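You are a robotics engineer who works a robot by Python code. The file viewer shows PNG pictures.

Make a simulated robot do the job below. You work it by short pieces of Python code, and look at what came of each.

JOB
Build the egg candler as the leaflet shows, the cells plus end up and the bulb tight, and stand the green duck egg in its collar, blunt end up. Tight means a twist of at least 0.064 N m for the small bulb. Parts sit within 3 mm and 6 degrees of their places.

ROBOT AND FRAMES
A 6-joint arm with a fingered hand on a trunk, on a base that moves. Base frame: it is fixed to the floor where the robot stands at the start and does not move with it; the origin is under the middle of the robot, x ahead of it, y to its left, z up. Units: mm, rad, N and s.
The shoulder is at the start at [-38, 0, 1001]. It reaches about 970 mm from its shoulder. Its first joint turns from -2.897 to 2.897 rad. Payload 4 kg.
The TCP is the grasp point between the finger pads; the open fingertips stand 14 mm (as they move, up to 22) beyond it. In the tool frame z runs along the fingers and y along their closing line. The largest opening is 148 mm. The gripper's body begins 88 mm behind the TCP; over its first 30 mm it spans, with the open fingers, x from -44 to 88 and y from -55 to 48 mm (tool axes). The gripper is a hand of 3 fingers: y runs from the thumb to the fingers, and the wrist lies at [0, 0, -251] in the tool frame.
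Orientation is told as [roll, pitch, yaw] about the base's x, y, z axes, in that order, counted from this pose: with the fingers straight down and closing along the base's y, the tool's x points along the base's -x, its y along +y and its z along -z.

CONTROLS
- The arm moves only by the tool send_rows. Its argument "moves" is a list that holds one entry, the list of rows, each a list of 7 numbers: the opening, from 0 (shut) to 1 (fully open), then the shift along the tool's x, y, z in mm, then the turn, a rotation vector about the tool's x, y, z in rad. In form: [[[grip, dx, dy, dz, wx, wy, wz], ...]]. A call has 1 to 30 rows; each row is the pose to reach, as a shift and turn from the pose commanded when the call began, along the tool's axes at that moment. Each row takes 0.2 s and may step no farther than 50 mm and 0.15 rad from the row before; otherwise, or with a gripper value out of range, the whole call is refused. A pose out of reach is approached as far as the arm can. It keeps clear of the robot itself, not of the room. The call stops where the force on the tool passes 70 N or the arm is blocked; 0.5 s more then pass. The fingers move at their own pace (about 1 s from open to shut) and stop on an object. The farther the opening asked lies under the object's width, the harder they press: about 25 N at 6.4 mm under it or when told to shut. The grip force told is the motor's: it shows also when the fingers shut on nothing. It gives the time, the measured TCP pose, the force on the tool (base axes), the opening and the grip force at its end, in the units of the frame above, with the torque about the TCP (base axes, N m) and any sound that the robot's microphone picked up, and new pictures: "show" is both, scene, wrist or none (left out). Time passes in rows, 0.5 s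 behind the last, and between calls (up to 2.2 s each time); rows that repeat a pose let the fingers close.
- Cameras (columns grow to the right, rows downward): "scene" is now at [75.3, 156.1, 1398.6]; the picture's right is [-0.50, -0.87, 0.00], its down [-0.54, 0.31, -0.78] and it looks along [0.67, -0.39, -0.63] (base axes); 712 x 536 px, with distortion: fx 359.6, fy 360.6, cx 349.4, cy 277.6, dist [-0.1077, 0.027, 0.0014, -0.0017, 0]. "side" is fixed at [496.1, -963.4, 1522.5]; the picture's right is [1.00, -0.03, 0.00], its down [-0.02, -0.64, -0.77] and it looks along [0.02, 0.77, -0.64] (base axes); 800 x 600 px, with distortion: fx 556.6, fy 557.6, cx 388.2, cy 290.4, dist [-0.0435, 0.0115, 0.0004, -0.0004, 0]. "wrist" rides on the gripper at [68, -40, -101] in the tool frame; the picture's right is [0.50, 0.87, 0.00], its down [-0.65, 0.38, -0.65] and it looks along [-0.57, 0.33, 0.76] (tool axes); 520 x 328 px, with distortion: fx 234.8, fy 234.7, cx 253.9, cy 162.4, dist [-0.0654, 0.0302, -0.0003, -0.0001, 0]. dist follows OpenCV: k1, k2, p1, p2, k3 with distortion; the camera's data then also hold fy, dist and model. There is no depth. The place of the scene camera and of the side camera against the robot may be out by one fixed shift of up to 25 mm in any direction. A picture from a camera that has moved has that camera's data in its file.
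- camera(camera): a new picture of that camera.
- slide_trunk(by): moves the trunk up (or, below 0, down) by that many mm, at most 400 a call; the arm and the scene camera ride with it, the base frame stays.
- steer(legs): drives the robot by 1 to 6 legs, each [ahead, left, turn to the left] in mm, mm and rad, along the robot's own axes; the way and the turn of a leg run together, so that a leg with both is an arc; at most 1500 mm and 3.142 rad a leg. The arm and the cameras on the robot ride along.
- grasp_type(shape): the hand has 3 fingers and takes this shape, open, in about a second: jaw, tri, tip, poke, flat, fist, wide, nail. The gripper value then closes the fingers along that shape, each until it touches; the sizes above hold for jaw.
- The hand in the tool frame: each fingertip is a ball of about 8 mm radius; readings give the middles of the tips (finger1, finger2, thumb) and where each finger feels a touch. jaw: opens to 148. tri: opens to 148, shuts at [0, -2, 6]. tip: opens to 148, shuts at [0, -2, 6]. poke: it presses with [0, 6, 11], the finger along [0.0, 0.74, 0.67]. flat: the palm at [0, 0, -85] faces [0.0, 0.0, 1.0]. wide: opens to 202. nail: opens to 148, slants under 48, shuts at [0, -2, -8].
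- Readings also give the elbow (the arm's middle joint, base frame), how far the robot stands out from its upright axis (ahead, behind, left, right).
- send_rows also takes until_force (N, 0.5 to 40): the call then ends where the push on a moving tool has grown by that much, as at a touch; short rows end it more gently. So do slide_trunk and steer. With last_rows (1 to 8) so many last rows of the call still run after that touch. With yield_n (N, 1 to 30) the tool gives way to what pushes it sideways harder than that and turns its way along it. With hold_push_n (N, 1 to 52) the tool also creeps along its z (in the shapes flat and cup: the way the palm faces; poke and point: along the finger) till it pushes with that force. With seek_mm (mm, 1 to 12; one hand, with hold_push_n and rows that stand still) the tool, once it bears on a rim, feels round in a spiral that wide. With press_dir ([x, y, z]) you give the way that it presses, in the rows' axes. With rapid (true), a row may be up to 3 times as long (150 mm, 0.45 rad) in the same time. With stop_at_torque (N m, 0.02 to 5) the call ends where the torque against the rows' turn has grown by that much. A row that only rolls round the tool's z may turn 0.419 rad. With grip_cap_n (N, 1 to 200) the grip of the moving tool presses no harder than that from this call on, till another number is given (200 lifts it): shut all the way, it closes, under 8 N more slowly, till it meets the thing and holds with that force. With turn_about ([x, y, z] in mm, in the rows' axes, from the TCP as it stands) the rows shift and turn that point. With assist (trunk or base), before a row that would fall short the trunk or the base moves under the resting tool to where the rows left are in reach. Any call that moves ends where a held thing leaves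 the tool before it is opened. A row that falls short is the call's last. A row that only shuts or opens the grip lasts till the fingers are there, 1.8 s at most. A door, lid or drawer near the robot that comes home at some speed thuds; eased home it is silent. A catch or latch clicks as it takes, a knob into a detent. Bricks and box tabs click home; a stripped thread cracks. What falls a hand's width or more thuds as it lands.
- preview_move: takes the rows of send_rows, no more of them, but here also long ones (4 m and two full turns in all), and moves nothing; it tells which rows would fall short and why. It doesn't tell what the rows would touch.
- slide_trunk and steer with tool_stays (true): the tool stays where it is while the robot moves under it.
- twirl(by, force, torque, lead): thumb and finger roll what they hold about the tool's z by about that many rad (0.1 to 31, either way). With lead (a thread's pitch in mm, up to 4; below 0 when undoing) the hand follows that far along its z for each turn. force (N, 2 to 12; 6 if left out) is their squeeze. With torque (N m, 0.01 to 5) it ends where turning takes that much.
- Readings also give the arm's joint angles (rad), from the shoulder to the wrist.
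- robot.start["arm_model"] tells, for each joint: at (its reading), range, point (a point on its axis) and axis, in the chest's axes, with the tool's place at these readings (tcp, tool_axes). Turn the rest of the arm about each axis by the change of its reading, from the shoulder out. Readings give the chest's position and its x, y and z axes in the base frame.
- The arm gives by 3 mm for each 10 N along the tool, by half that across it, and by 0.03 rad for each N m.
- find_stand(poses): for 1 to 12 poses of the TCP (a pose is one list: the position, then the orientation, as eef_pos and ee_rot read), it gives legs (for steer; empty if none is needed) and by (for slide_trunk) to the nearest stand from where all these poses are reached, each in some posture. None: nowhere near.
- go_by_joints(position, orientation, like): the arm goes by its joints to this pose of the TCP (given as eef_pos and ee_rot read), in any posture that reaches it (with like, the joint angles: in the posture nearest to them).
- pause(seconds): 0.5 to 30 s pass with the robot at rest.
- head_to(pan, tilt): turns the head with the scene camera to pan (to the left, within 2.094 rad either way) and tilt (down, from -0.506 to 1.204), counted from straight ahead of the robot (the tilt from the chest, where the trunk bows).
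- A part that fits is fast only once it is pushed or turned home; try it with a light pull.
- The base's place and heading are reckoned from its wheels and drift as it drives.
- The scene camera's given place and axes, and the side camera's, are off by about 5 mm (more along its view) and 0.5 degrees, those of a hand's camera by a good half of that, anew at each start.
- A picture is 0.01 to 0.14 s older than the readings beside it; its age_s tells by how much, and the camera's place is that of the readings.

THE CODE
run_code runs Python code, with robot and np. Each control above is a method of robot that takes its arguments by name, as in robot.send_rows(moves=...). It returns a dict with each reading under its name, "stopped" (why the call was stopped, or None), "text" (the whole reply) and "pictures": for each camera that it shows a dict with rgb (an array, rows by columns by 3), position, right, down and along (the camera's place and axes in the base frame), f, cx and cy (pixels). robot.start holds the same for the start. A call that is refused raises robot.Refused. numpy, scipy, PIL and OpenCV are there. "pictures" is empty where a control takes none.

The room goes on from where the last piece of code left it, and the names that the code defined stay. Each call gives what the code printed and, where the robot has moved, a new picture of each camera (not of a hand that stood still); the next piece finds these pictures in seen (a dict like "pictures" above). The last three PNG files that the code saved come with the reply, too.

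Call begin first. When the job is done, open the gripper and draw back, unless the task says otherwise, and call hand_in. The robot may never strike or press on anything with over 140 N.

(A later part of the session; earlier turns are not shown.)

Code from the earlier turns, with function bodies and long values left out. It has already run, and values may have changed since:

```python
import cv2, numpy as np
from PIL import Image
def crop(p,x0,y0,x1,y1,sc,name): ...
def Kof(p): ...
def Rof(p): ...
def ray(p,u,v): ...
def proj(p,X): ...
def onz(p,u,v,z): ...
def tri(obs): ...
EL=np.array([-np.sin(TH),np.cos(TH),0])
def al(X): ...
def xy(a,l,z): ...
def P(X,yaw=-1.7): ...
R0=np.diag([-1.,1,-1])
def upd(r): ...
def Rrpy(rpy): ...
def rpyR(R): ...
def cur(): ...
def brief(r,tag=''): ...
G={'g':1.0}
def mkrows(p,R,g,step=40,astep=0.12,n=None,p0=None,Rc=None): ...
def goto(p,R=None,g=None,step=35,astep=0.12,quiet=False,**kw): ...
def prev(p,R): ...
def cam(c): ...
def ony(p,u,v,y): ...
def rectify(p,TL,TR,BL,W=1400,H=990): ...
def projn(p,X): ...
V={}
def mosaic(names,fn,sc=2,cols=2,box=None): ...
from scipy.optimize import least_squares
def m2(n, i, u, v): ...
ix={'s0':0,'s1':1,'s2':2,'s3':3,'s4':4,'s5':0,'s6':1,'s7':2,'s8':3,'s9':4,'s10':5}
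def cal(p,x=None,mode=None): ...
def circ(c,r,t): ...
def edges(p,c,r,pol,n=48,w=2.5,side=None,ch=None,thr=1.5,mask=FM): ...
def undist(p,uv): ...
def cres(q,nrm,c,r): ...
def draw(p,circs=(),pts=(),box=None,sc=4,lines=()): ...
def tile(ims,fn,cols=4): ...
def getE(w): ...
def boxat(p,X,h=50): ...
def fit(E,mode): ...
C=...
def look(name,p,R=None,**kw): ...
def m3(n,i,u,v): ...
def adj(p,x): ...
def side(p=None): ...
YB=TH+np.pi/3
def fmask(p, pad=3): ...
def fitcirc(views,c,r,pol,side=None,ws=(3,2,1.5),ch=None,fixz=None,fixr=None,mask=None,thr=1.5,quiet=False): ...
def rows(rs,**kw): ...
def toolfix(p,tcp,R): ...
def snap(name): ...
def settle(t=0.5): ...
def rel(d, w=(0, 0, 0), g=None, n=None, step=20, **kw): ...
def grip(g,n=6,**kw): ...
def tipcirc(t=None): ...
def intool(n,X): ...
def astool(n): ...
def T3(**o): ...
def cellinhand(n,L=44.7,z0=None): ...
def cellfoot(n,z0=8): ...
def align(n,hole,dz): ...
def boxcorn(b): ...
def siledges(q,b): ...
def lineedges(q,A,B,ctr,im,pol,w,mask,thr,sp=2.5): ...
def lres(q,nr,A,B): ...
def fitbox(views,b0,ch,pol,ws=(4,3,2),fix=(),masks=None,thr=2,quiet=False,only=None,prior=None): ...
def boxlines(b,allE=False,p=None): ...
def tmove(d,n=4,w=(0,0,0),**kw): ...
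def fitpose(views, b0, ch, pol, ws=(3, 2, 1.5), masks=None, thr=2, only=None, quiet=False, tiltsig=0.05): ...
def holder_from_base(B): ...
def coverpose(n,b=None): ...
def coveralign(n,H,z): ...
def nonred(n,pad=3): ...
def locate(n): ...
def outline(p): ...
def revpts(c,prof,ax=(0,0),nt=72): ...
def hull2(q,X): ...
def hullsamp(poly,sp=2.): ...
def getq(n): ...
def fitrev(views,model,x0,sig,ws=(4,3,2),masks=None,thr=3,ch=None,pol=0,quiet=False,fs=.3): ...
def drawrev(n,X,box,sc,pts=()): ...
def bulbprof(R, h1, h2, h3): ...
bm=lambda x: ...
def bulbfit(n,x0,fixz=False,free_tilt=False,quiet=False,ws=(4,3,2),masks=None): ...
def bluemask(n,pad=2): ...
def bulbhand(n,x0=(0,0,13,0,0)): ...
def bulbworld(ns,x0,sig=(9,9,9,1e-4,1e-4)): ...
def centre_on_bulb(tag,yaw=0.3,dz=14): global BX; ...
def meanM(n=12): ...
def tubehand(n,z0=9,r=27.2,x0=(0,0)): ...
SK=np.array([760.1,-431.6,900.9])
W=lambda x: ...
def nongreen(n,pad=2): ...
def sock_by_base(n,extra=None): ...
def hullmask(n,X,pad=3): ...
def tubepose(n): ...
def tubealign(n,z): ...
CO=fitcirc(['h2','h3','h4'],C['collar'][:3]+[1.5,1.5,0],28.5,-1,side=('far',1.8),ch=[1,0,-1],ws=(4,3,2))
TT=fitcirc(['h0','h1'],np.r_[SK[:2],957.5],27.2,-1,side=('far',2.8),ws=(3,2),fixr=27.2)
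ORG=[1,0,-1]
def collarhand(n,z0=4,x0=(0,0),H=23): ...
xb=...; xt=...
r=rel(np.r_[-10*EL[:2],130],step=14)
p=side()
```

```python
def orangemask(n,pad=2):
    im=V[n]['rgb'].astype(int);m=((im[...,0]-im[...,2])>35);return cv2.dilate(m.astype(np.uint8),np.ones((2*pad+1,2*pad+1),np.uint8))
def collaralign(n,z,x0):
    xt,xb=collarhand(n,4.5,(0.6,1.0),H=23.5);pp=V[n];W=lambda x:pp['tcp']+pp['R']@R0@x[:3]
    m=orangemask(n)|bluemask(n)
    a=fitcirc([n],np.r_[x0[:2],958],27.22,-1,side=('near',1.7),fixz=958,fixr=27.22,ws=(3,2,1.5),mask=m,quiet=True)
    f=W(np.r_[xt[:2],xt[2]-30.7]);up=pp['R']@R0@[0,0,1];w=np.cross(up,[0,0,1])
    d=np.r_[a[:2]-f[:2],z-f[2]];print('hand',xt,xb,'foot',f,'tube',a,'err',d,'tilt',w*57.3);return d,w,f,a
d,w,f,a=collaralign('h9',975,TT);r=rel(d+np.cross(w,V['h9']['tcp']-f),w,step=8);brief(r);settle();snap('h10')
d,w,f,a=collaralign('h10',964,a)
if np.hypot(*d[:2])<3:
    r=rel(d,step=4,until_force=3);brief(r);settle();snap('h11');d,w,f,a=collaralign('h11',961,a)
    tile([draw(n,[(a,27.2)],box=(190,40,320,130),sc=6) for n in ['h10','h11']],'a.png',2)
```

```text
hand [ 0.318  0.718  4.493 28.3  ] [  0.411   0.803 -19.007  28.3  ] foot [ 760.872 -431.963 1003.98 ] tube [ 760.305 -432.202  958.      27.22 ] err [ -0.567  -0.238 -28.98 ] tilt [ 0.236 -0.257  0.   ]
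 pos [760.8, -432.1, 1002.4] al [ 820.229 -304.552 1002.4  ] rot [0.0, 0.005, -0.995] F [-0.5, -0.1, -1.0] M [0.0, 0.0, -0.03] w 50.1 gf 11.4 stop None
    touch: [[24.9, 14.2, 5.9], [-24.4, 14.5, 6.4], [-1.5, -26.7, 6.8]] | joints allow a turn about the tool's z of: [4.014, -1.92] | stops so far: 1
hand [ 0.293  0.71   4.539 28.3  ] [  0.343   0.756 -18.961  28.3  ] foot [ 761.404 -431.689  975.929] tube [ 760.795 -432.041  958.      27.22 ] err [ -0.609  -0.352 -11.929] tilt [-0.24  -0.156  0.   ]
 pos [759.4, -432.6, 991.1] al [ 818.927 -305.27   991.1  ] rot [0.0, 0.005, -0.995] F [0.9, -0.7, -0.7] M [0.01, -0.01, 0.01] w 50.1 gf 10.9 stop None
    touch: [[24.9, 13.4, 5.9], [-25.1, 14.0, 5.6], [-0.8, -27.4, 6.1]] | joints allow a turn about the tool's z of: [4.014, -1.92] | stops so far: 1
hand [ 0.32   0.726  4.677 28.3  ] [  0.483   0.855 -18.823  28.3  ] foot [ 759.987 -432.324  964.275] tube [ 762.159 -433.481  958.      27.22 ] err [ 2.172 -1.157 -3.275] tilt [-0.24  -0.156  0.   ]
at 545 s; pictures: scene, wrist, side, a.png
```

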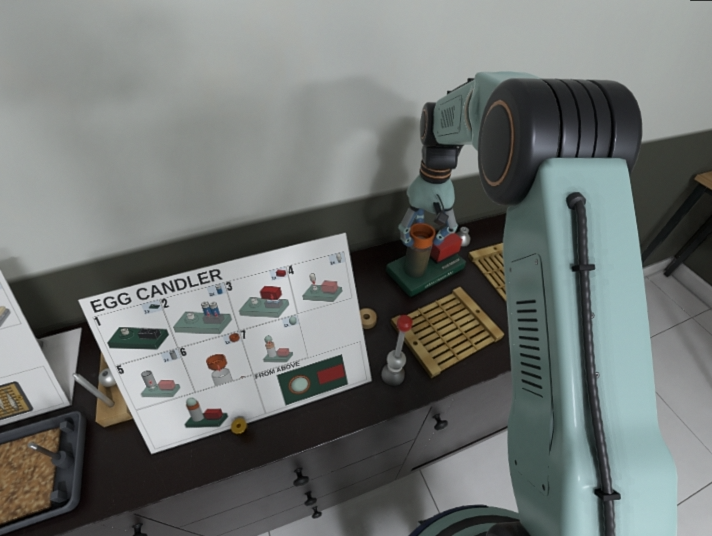

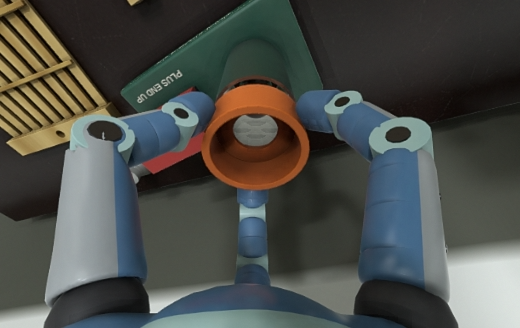

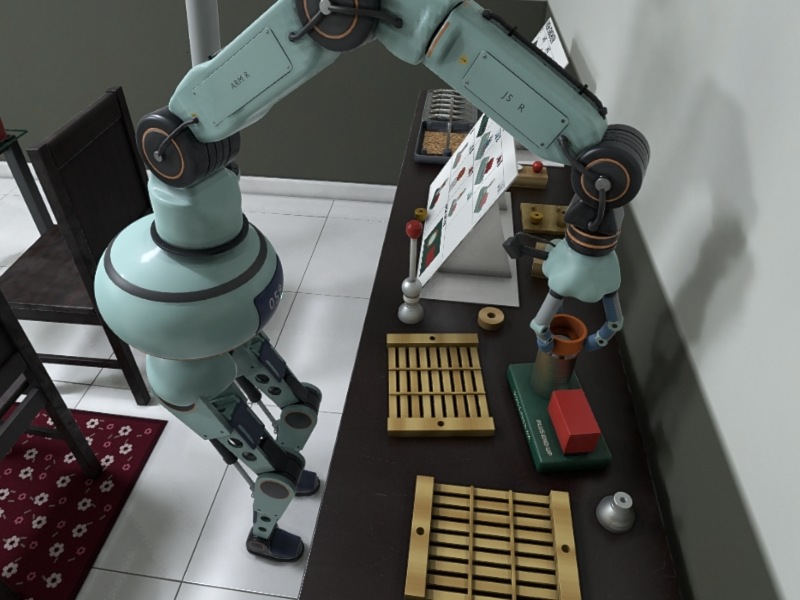

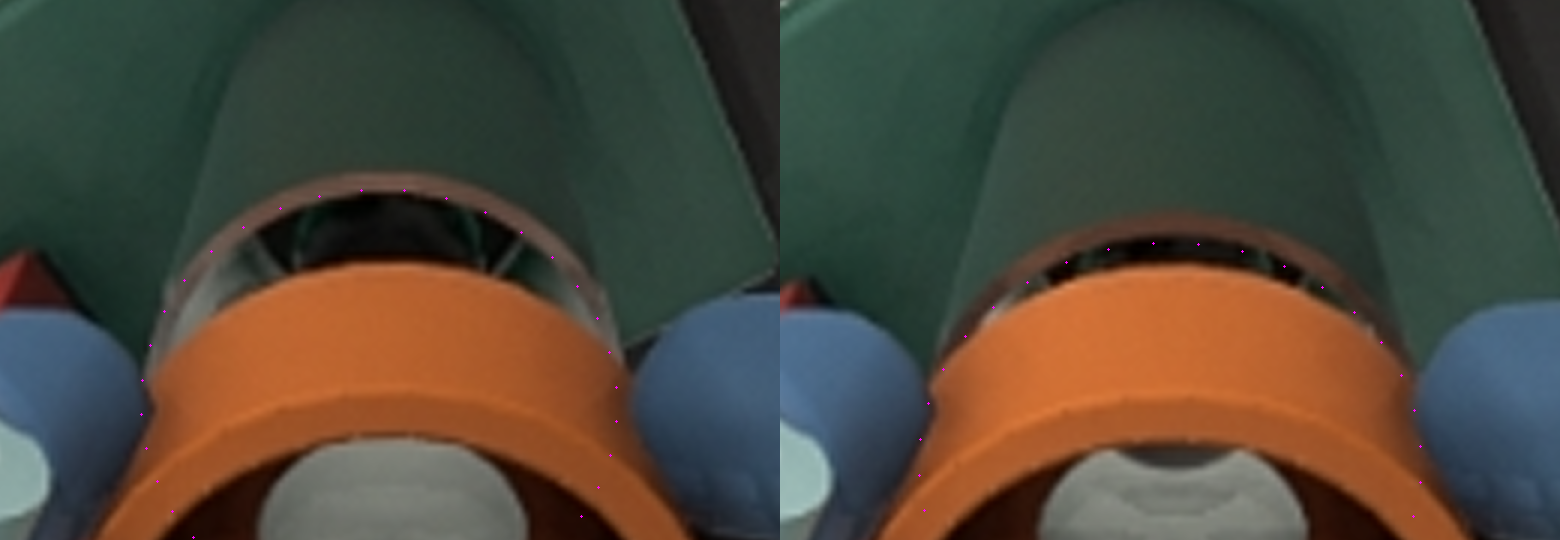

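```python
for n in ['h9','h10','h11']:
    xt,xb=collarhand(n,4.5,(0.6,1.0),H=23.5);pp=V[n];W=lambda x:pp['tcp']+pp['R']@R0@x[:3];f=W(np.r_[xt[:2],xt[2]-30.7])
    th=np.linspace(0,6.28,60);m=hullmask(n,np.vstack([circ(W(xt),28.3,th),circ(W(xb),28.3,th)]),2)
    a=fitcirc([n],np.r_[f[:2],958],27.22,-1,side=('near',1.2),fixz=958,fixr=27.22,ws=(2,1.5),mask=m,ch=[1,-1,0],quiet=True,thr=1)
    b=fitcirc([n],np.r_[f[:2],958],24.92,1,side=('near',0.9),fixz=958,fixr=24.92,ws=(2,1.5),mask=m,ch=[1,-.5,0],quiet=True,thr=1)
    print(n,'foot',f,'outer',a[:2]-f[:2],'inner',b[:2]-f[:2],'base',sock_by_base(n,m)[0]-f[:2])
Image.fromarray(draw('h11',[(a,27.22),(b,24.92)],box=(200,55,310,115),sc=10)).save('a.png')
```

```text
h9 foot [ 760.872 -431.963 1003.98 ] outer [-0.667 -0.063] inner [-0.616 -0.215] base [-0.642  0.982]
h10 foot [ 761.404 -431.689  975.929] outer [-0.633 -0.248] inner [-0.599 -0.214] base [-0.894  0.895]
h11 foot [ 759.987 -432.324  964.275] outer [-0.295  0.42 ] inner [-0.468  0.404] base [-0.548  1.646]
at 545 s; pictures: a.png
```

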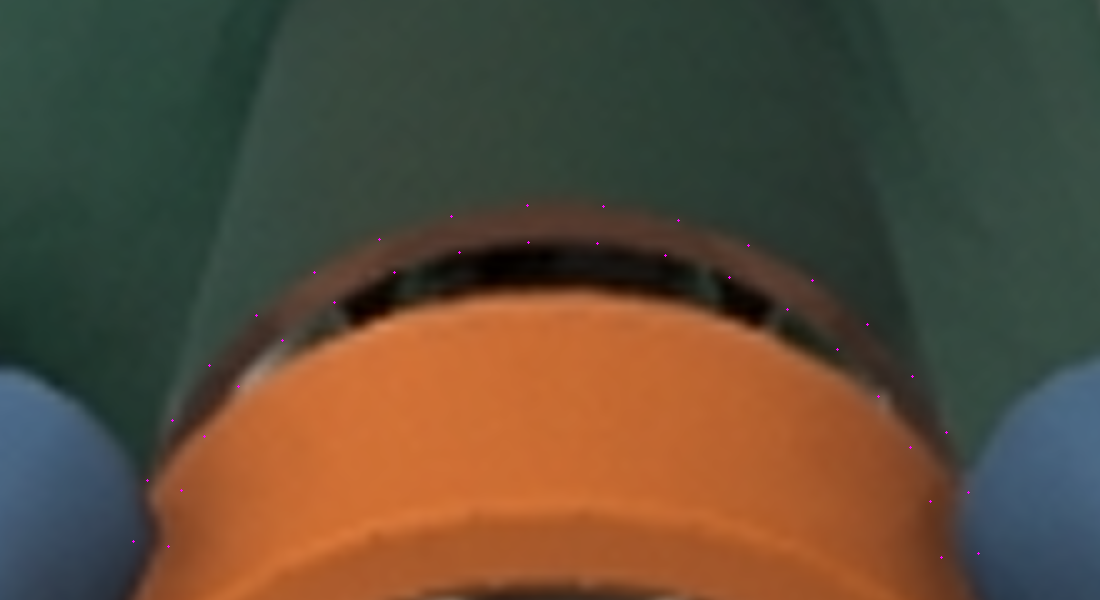

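```python
r=rel([-0.35,0.35,-3],n=2,until_force=3);brief(r)
r=rel([0,0,-14],step=1.0,until_force=3);brief(r);r=settle();brief(r);snap('h12')
xt,xb=collarhand('h12',4.5,(0.6,1.0),H=23.5);pp=V['h12'];print(xt,xb,pp['tcp']+pp['R']@R0@xt[:3],pp['tcp']+pp['R']@R0@xb[:3])
p=side();tile([draw('h12',box=(190,40,320,170),sc=5),draw(p,box=(525,310,590,375),sc=10)],'a.png',2)
```

```text
pos [758.5, -433.1, 987.2] al [ 818.119 -305.907  987.2  ] rot [0.0, 0.005, -0.995] F [-0.5, 0.2, -1.0] M [-0.05, -0.03, -0.01] w 50.1 gf 10.9 stop None
    touch: [[24.2, 13.4, 6.2], [-25.8, 14.3, 5.9], [-0.6, -25.6, 5.6]] | joints allow a turn about the tool's z of: [4.014, -1.92] | stops so far: 1
 pos [758.8, -431.6, 977.9] al [ 818.175 -304.379  977.9  ] rot [0.0, 0.003, -0.995] F [-0.4, -0.6, 0.9] M [-0.05, -0.01, 0.0] w 50.2 gf 10.5 stop stopped in row 11: the force on the tool changed by as much as was asked; the commanded pose now lies on the row's line, as far along as the tool got
    touch: [[24.9, 14.9, 6.1], [-25.5, 14.7, 5.4], [-0.6, -25.7, 5.7]] | joints allow a turn about the tool's z of: [4.014, -1.92] | stops so far: 1 | stopped in row 11: the force on the tool changed by as much as was asked; the commanded pose now lies on the row's line, as far along as the tool got
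 pos [758.8, -431.6, 977.9] al [ 818.175 -304.379  977.9  ] rot [0.0, 0.003, -0.995] F [-1.4, 0.3, -0.9] M [-0.02, 0.02, -0.01] w 50.2 gf 10.5 stop None
    mean force: [-0.05, -0.31, 0.64] | touch: [[24.9, 13.4, 6.2], [-25.2, 15.5, 6.0], [-1.2, -26.1, 5.8]] | stops so far: 1
[ 0.324  0.857  4.671 28.3  ] [  0.414   0.971 -18.829  28.3  ] [ 760.106 -430.369  982.654] [ 760.212 -430.323  959.154]
at 549 s; pictures: scene, wrist, side, a.png
```

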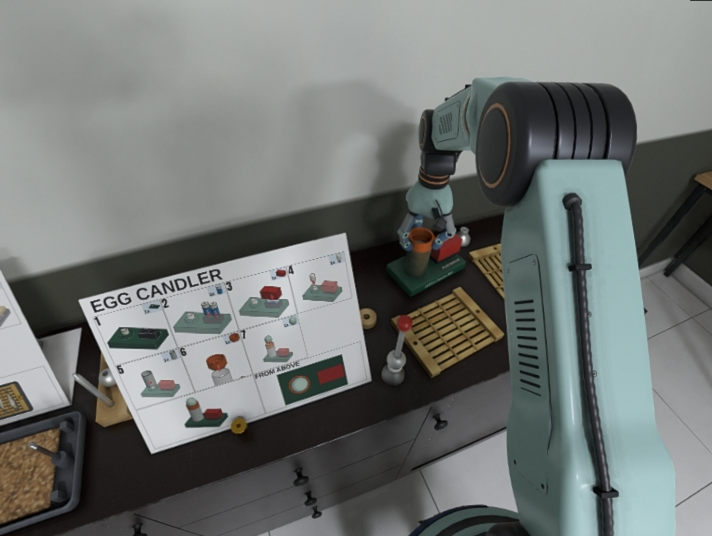

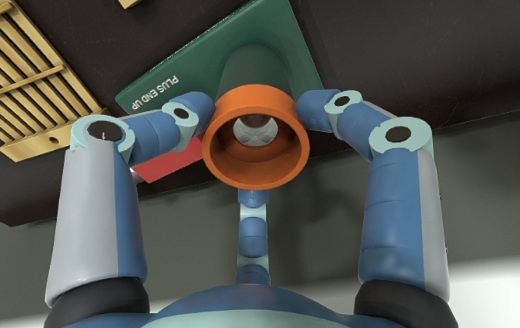

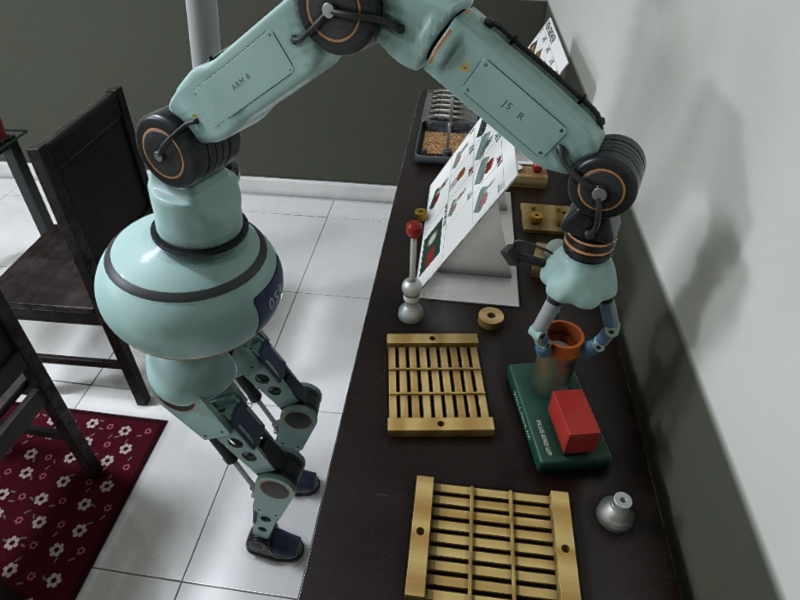

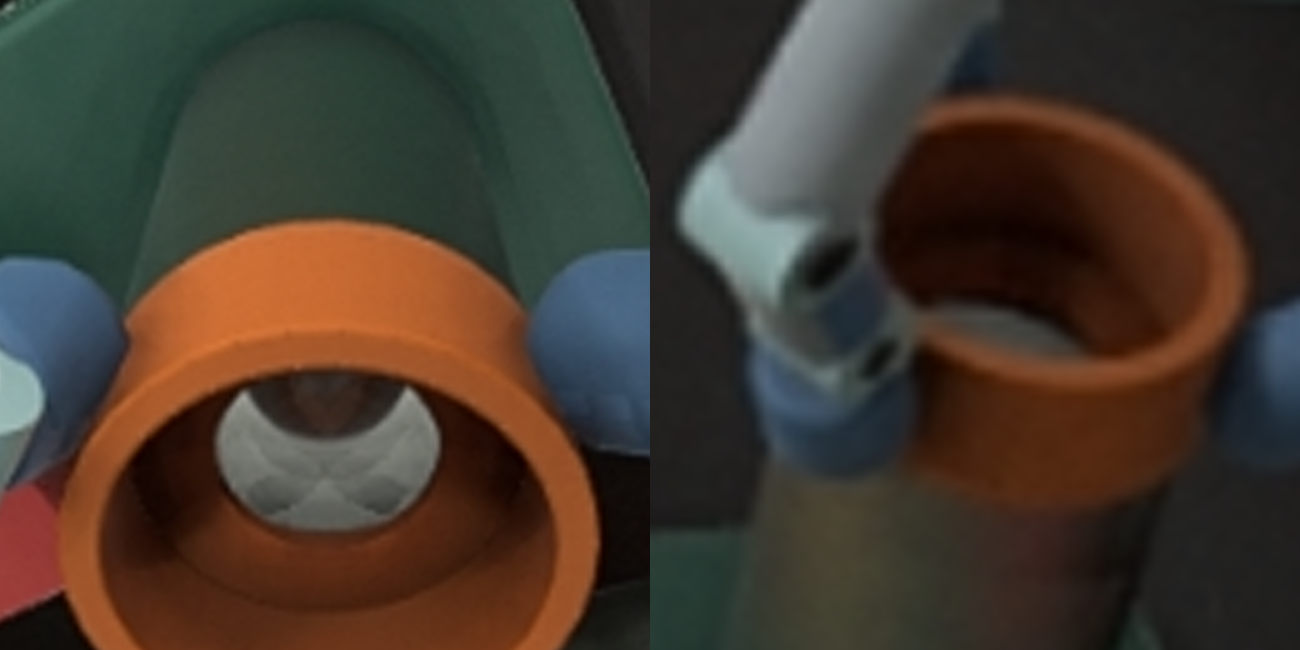

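```python
r=rel([0,0,-3.5],step=0.6,until_force=7);brief(r)
grip(0.55,n=6)
r=rel([0,0,40],step=10);brief(r)
look('i0',np.r_[759.6,-431.8,1020],-1.5,g=0.8)
look('i1',np.r_[759.6,-431.8,1020],0.4)
for n in ['i0','i1']: fitcirc([n],[759.6,-431.8,982],28.3,-1,side=('far',1.9),ch=ORG,fixr=28.3)
goto(xy(845,-150,1030),0.8,quiet=True)
look('j0',xy(850,-150,900),YB,g=0.7)
look('j1',xy(855,-90,900),YB)
look('j2',xy(855,-40,945),YB)
look('j3',xy(855,25,950),YB)
mosaic(['j0','j1','j2','j3'],'a.png',sc=1.5)
```

```text
pos [758.4, -431.5, 976.6] al [ 817.764 -304.344  976.6  ] rot [0.001, 0.002, -0.994] F [-0.2, -0.3, 6.5] M [-0.07, 0.01, 0.04] w 50.3 gf 11.1 stop None
    touch: [[25.1, 14.2, 5.3], [-25.0, 14.8, 5.7], [-0.7, -26.7, 6.4]] | joints allow a turn about the tool's z of: [4.014, -1.92] | stops so far: 1
 pos [758.4, -431.4, 976.6] al [ 817.748 -304.245  976.6  ] rot [0.0, 0.005, -0.995] F [-0.5, -0.2, -0.1] M [-0.01, 0.04, -0.01] w 80.8 gf 0.1 stop None
    mean force: [0.06, -0.03, 0.28] | joints allow a turn about the tool's z of: [4.014, -1.92] | stops so far: 1
   tips [[41.9, 24.6, 6.3], [-42.0, 23.9, 6.4], [-0.1, -49.4, 6.5]]
 pos [760.4, -431.1, 1014.8] al [ 819.674 -303.629 1014.8  ] rot [0.0, 0.005, -0.995] F [-0.7, 0.1, 0.0] M [-0.02, -0.03, 0.01] w 80.8 gf 0.1 stop None
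    joints allow a turn about the tool's z of: [4.014, -1.92] | stops so far: 1
 pos [757.5, -430.6, 1019.6] al [ 816.731 -303.6   1019.6  ] rot [0.007, -0.003, -1.505] F [0.4, 0.2, 0.5] M [0.0, 0.03, 0.01] w 118.3 gf 0.1 stop None
    joints allow a turn about the tool's z of: [3.491, -2.443] | stops so far: 1
 pos [760.3, -432.9, 1020.2] al [ 819.864 -305.421 1020.2  ] rot [0.0, -0.001, 0.402] F [0.3, 0.2, -0.4] M [0.01, -0.04, 0.0] w 118.3 gf 0.0 stop None
    joints allow a turn about the tool's z of: [5.411, -0.524] | stops so far: 1
circle [ 759.657 -430.807  983.373   28.3  ] al [ 818.894 -303.458  983.373] med 0.09 35
circle [ 760.039 -431.26   982.431   28.3  ] al [ 819.343 -303.844  982.431] med 0.0 38
 pos [816.6, -284.3, 900.8] al [ 851.614 -149.718  900.8  ] rot [0.004, -0.001, 0.886] F [0.3, -0.5, 0.0] M [-0.01, -0.03, 0.0] w 101.7 gf 0.0 stop None
    joints allow a turn about the tool's z of: [5.585, -0.175] | stops so far: 1
 pos [830.5, -225.4, 898.6] al [855.892 -89.351 898.6  ] rot [0.002, 0.0, 0.884] F [0.1, -0.4, 0.2] M [-0.03, 0.02, 0.0] w 103.3 gf 0.0 stop None
    joints allow a turn about the tool's z of: [5.585, -0.349] | stops so far: 1
 pos [836.5, -177.3, 944.2] al [854.104 -40.912 944.2  ] rot [-0.008, -0.004, 0.886] F [-0.6, 0.0, 0.9] M [-0.02, -0.04, 0.01] w 103.3 gf 0.1 stop None
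    joints allow a turn about the tool's z of: [5.411, -0.524] | stops so far: 1
 pos [846.7, -113.0, 950.5] al [853.865  24.192 950.5  ] rot [0.002, 0.001, 0.893] F [-0.4, 0.6, -0.7] M [-0.01, -0.04, -0.03] w 103.3 gf 0.1 stop None
    joints allow a turn about the tool's z of: [5.411, -0.524] | stops so far: 1
at 567 s; pictures: scene, wrist, side, a.png
```

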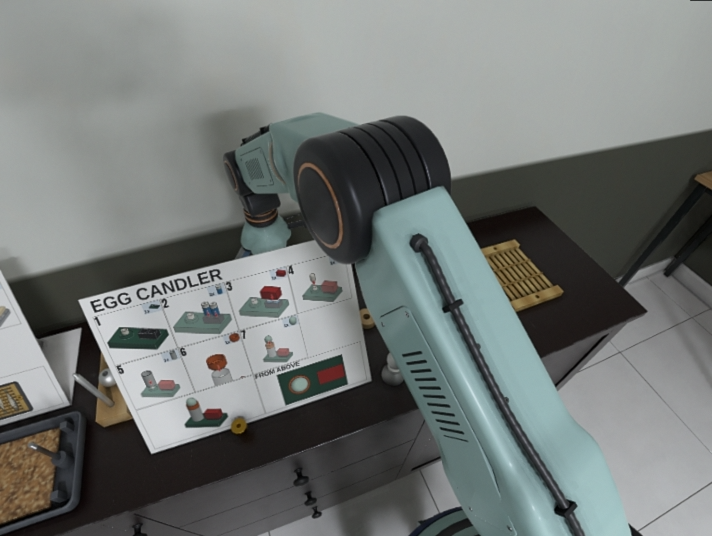

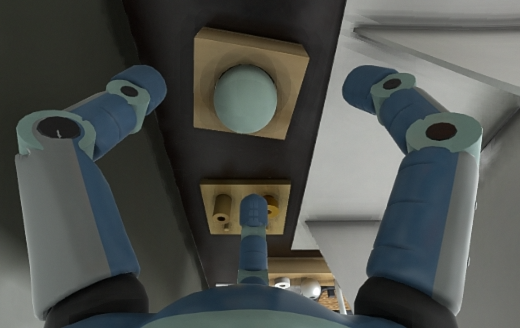

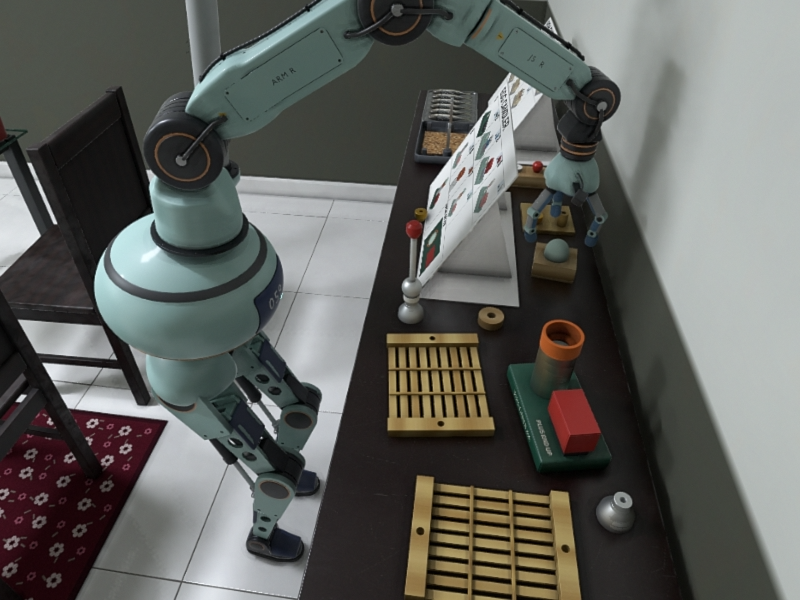

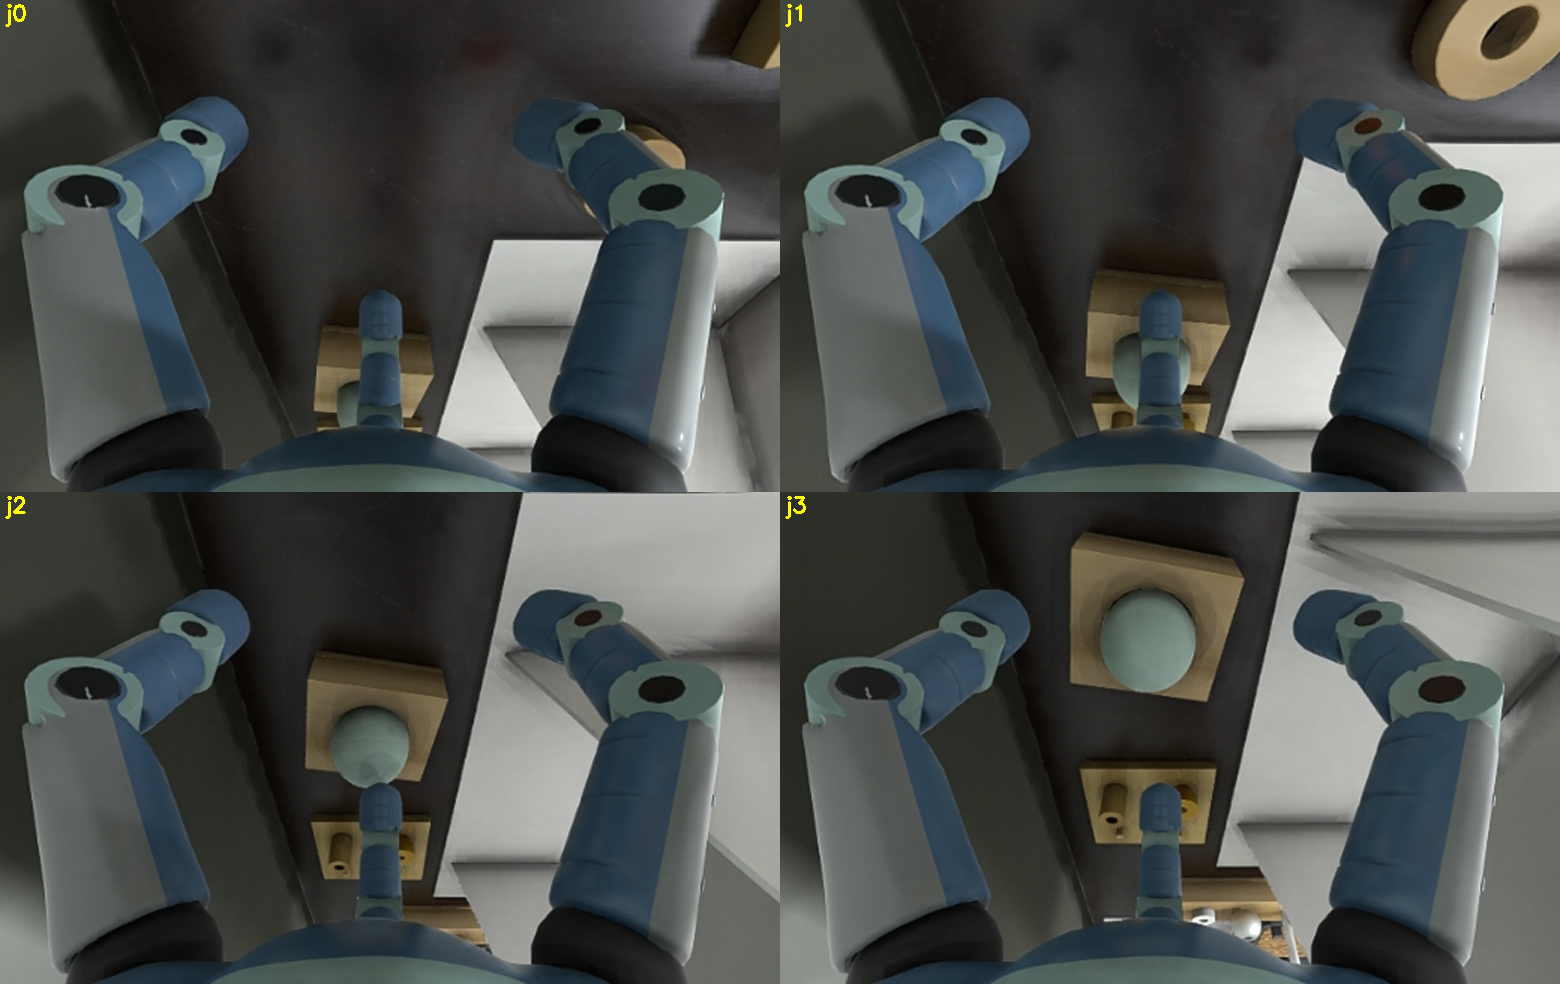

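```python
def eggprof(R,hu,hd,n=16):
    t=np.linspace(0,np.pi/2,n);return np.r_[R*np.sin(t)+1e-3,R*np.cos(t[1:])+1e-3],np.r_[hu*np.cos(t),-hd*np.sin(t[1:])]
em=lambda x:revpts(x[:3],eggprof(*x[3:6]),x[6:8])
ix.update(j2=2,j3=3)
E0=T3(j2=(371,746),j3=(1148,640),u2=(1154,197),u3=(373,596))
WB=fitbox(['j2','j3','g2'],[E0[0],E0[1],-0.3,72,72,880,849.5],[1,0,-1],-1,ws=(8,6,4,2),thr=1)
vs=['j2','j3','g2','h4','b2','b4','f2']
def eggmask(n,x):
    q=getq(n);m=bluemask(n,2);th=np.linspace(0,6.28,60)
    # leave out the part of the outline that the block hides
    X=em(x);low=X[X[:,2]<WB[5]-0.5];up=X[X[:,2]>=WB[5]-0.5];mu=hullmask(n,up,0);ml=hullmask(n,X,0)
    return m|cv2.dilate((ml&(1-mu)),np.ones((9,9),np.uint8))
x=np.array([E0[0],E0[1],884,23,28,32,0,0])
vs=['j2','j3','g2','u2','u3'][:3]
for it in range(2):
    x=fitrev(vs,em,x,[9,9,9,5,9,.1,1e-4,1e-4],ws=(4,3,2),masks=[eggmask(n,x) for n in vs],ch=[-1,1,0],pol=-1,thr=1)
EG=x;print('top',x[2]+x[4],al(x[:3]))
tile([drawrev(n,em(x),boxat(n,x[:3],50),5,E[1]) for n,E in zip(vs,fitrev.E)],'a.png',3)
tile([draw(n,lines=boxlines(WB,p=n),box=boxat(n,x[:3],80),sc=3) for n in vs],'b.png',3)
```

```text
[ 851.832 -116.363  895.709] [859.469  21.695 895.709] [0.477 1.661 0.704 0.935]
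box [ 853.912 -109.074   -0.317   81.014   73.63   877.882  845.935] yaw -0.3165 med 0.26 322
rev [ 853.852 -108.846  883.526   24.122   30.822   32.005    0.       0.   ] med px 0.38 210
rev [ 853.868 -108.943  884.182   24.049   30.096   32.005    0.       0.   ] med px 0.37 165
top 914.27866044584 [860.29   29.345 884.182]
at 567 s; pictures: a.png, b.png
```

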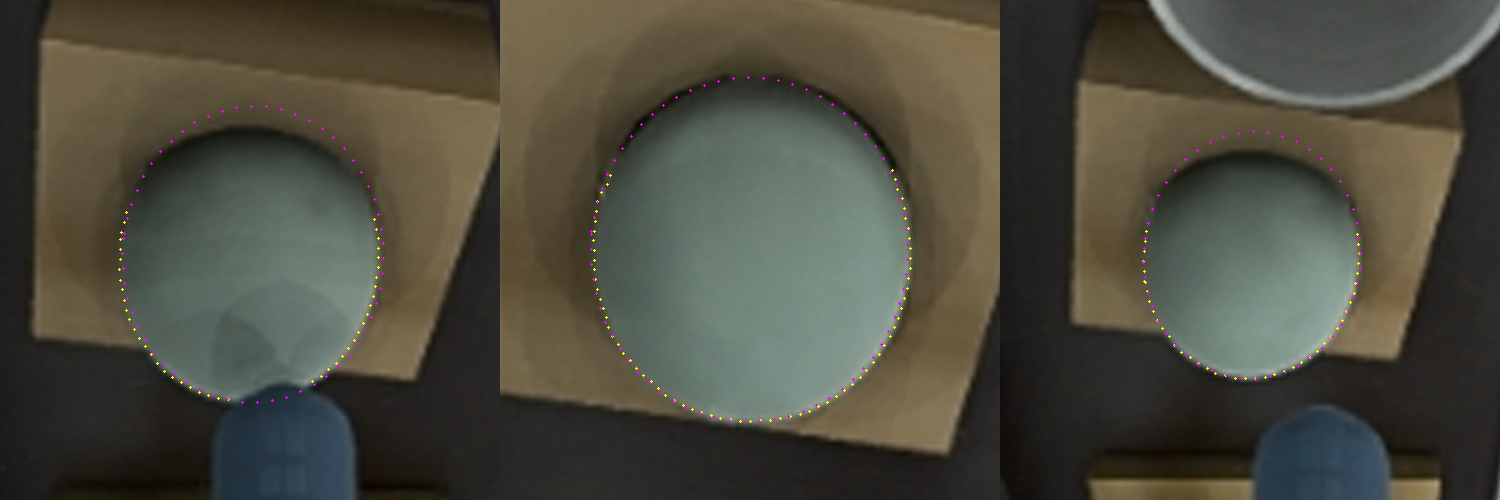

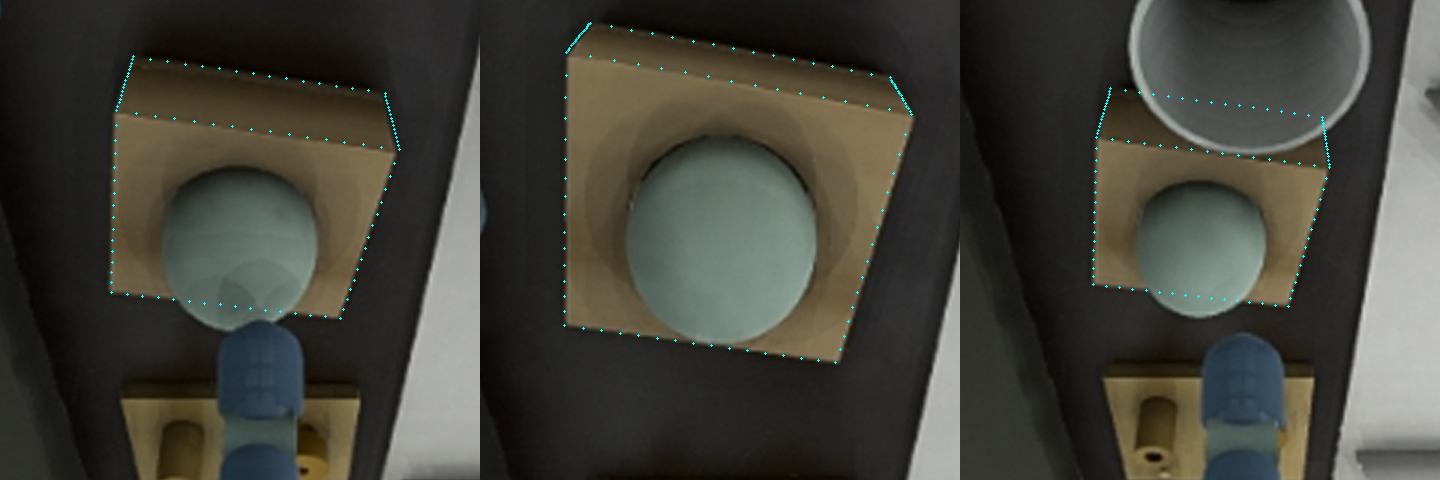

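```python
def egghand(n,x0,sig=(9,9,9,1e-4,1e-4),low=None,quiet=True,shape=None,ws=(3,2,1.5)):
    t=astool(n);sh=EG[3:6] if shape is None else shape;m=lambda x:em(np.r_[x[:3],sh,x[3:5]]);mk=bluemask(n,2)
    if low is not None:
        X=m(np.array(x0,float));mu=hullmask(t,X[X[:,2]>=low],0);ml=hullmask(t,X,0);mk=mk|cv2.dilate((ml&(1-mu)),np.ones((9,9),np.uint8))
    x=fitrev([t],m,x0,sig,ws=ws,masks=[mk],ch=[-1,1,0],pol=-1,thr=1,quiet=quiet);return x,m
look('k0',np.r_[EG[:2],925],YB,g=0.45)
z=V['k0']['tcp'][2];x,m=egghand('k0',[0,0,EG[2]-z,0,0],sig=(9,9,.01,1e-4,1e-4),low=879-z);print(x)
r=tmove([-x[0],x[1],20],n=3,until_force=2);settle();snap('k1')
z=V['k1']['tcp'][2];x,m=egghand('k1',[0,0,EG[2]-z,0,0],sig=(9,9,.01,1e-4,1e-4),low=879-z);print(z,x);x1,m=egghand('k1',x,low=879-z);print(x1)
i1=drawrev(astool('k1'),m(x),(180,50,330,200),4,fitrev.E[0][1])
r=tmove([-x[0],x[1],4],n=2,until_force=2)
r=tmove([0,0,11],n=14,until_force=1.5);brief(r);r=settle();brief(r);snap('k2')
z=V['k2']['tcp'][2];x,m=egghand('k2',[0,0,EG[2]-z,0,0],low=879-z);print(z,x)
tile([i1,drawrev(astool('k2'),m(x),(180,50,330,200),4,fitrev.E[0][1])],'a.png',2)
```

```text
pos [854.4, -108.2, 924.7] al [860.695  30.164 924.7  ] rot [-0.005, -0.003, 0.886] F [0.0, -0.1, 0.2] M [-0.03, -0.03, -0.02] w 79.2 gf 0.1 stop None
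    joints allow a turn about the tool's z of: [5.236, -0.524] | stops so far: 1
[  0.171  -0.924 -40.913  -0.      0.   ]
905.5103825038409 [  0.676  -0.054 -21.325  -0.     -0.   ]
[  0.165  -0.343 -20.685  -0.     -0.   ]
 pos [854.4, -108.0, 898.6] al [860.663  30.362 898.6  ] rot [-0.004, -0.002, 0.886] F [-0.6, 0.4, 0.3] M [0.0, 0.02, 0.01] w 66.1 gf 0.1 stop stopped in row 5: the force on the tool changed by as much as was asked; the commanded pose now lies on the row's line, as far along as the tool got
    touch: [[34.9, 22.0, 15.7], -, -] | joints allow a turn about the tool's z of: [5.236, -0.524] | stops so far: 1 | stopped in row 5: the force on the tool changed by as much as was asked; the commanded pose now lies on the row's line, as far along as the tool got
 pos [854.4, -108.0, 898.6] al [860.663  30.362 898.6  ] rot [-0.004, -0.002, 0.886] F [0.5, 1.0, -0.3] M [-0.02, 0.02, -0.02] w 66.2 gf 0.1 stop None
    mean force: [0.17, 0.15, 0.42] | stops so far: 1
898.4362783803053 [ -0.927  -0.696 -14.099  -0.     -0.   ]
at 573 s; pictures: scene, wrist, side, a.png
```

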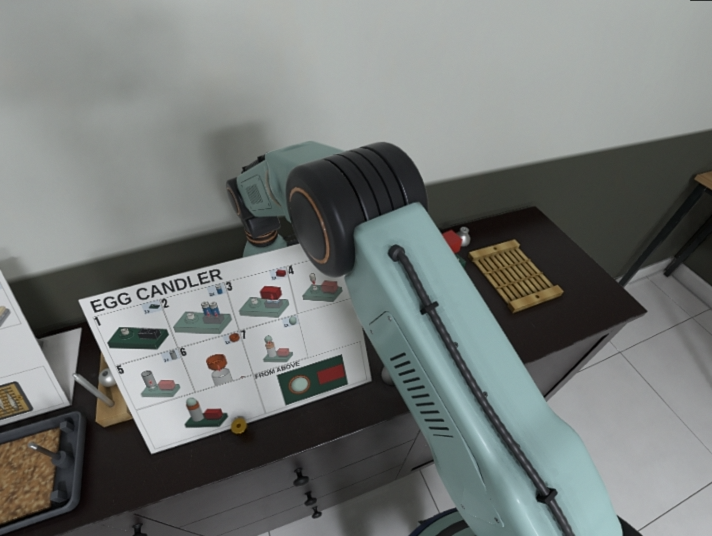

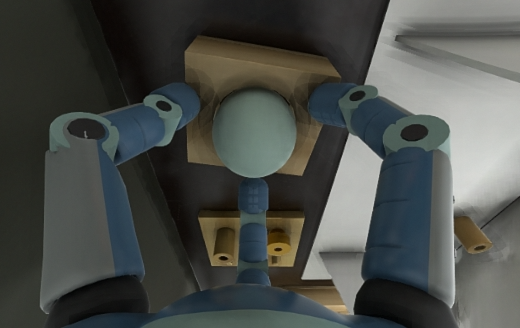

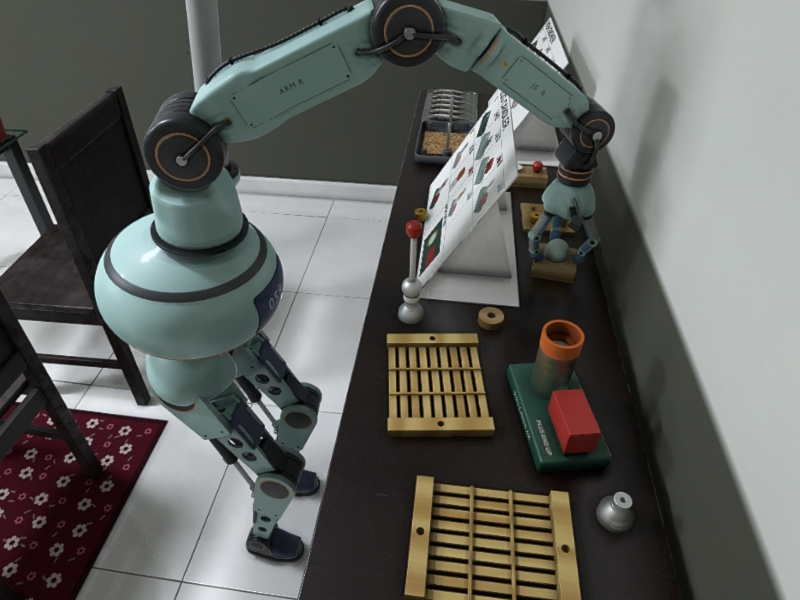

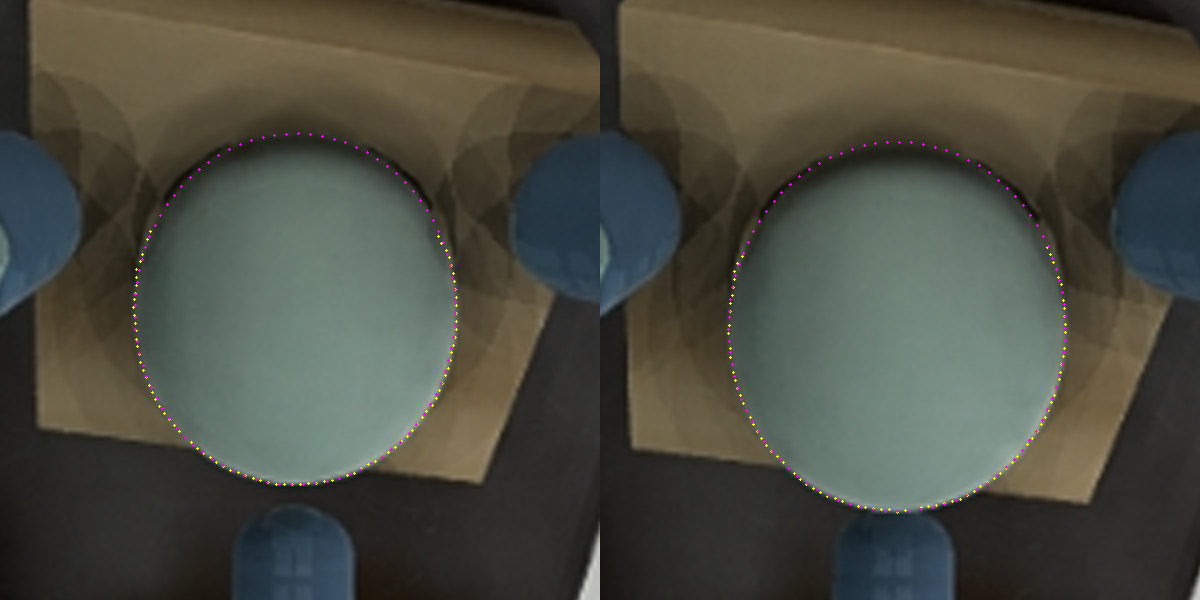

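```python
r=tmove([0,0,-14],n=2)
look('k3',np.r_[EG[:2],914],YB-0.75)
look('k4',np.r_[EG[:2],914],YB+0.35)
look('k5',np.r_[EG[:2],914],YB)
vs=['j2','j3','k0','k1','k2','k3','k4','k5']
WB=fitbox(vs,np.r_[WB[0],WB[1]-2,WB[2],79,72,882,849.5],[1,0,-1],-1,ws=(4,3,2),thr=1,masks=[bluemask(n) for n in vs])
x=EG+[0,-1,2,0,0,0,0,0]
for it in range(2):
    x=fitrev(vs,em,x,[9,9,9,5,9,.1,1e-4,1e-4],ws=(3,2),masks=[eggmask(n,x) for n in vs],ch=[-1,1,0],pol=-1,thr=1)
EG=x;print('top',x[2]+x[4],al(x[:3]))
tile([drawrev(n,em(x),boxat(n,x[:3],60),3.5,E[1]) for n,E in zip(vs,fitrev.E)],'a.png',4)
```

```text
pos [853.2, -109.2, 911.7] al [859.671  28.985 911.7  ] rot [0.0, 0.001, 0.134] F [-0.2, 0.4, -0.1] M [0.01, 0.0, 0.03] w 66.2 gf 0.1 stop None
    joints allow a turn about the tool's z of: [4.538, -1.396] | stops so far: 1
 pos [854.6, -107.3, 915.3] al [860.749  31.085 915.3  ] rot [0.001, 0.003, 1.235] F [-0.4, 0.5, 0.5] M [0.04, 0.02, -0.02] w 66.2 gf 0.1 stop None
    joints allow a turn about the tool's z of: [5.585, -0.175] | stops so far: 1
 pos [853.0, -108.7, 914.8] al [859.394  29.446 914.8  ] rot [0.003, 0.004, 0.893] F [-0.9, 0.4, -0.4] M [0.0, -0.02, 0.0] w 66.2 gf 0.0 stop None
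    joints allow a turn about the tool's z of: [5.411, -0.524] | stops so far: 1
box [ 853.725 -110.168   -0.314   79.596   71.339  881.033  846.613] yaw -0.3140 med 0.27 1077
rev [ 853.693 -110.674  888.522   23.347   28.447   32.007   -0.       0.   ] med px 0.39 631
rev [ 853.679 -110.665  888.793   23.309   28.091   32.008   -0.       0.   ] med px 0.38 676
top 916.8844504008975 [860.379  27.616 888.793]
at 581 s; pictures: scene, wrist, side, a.png
```

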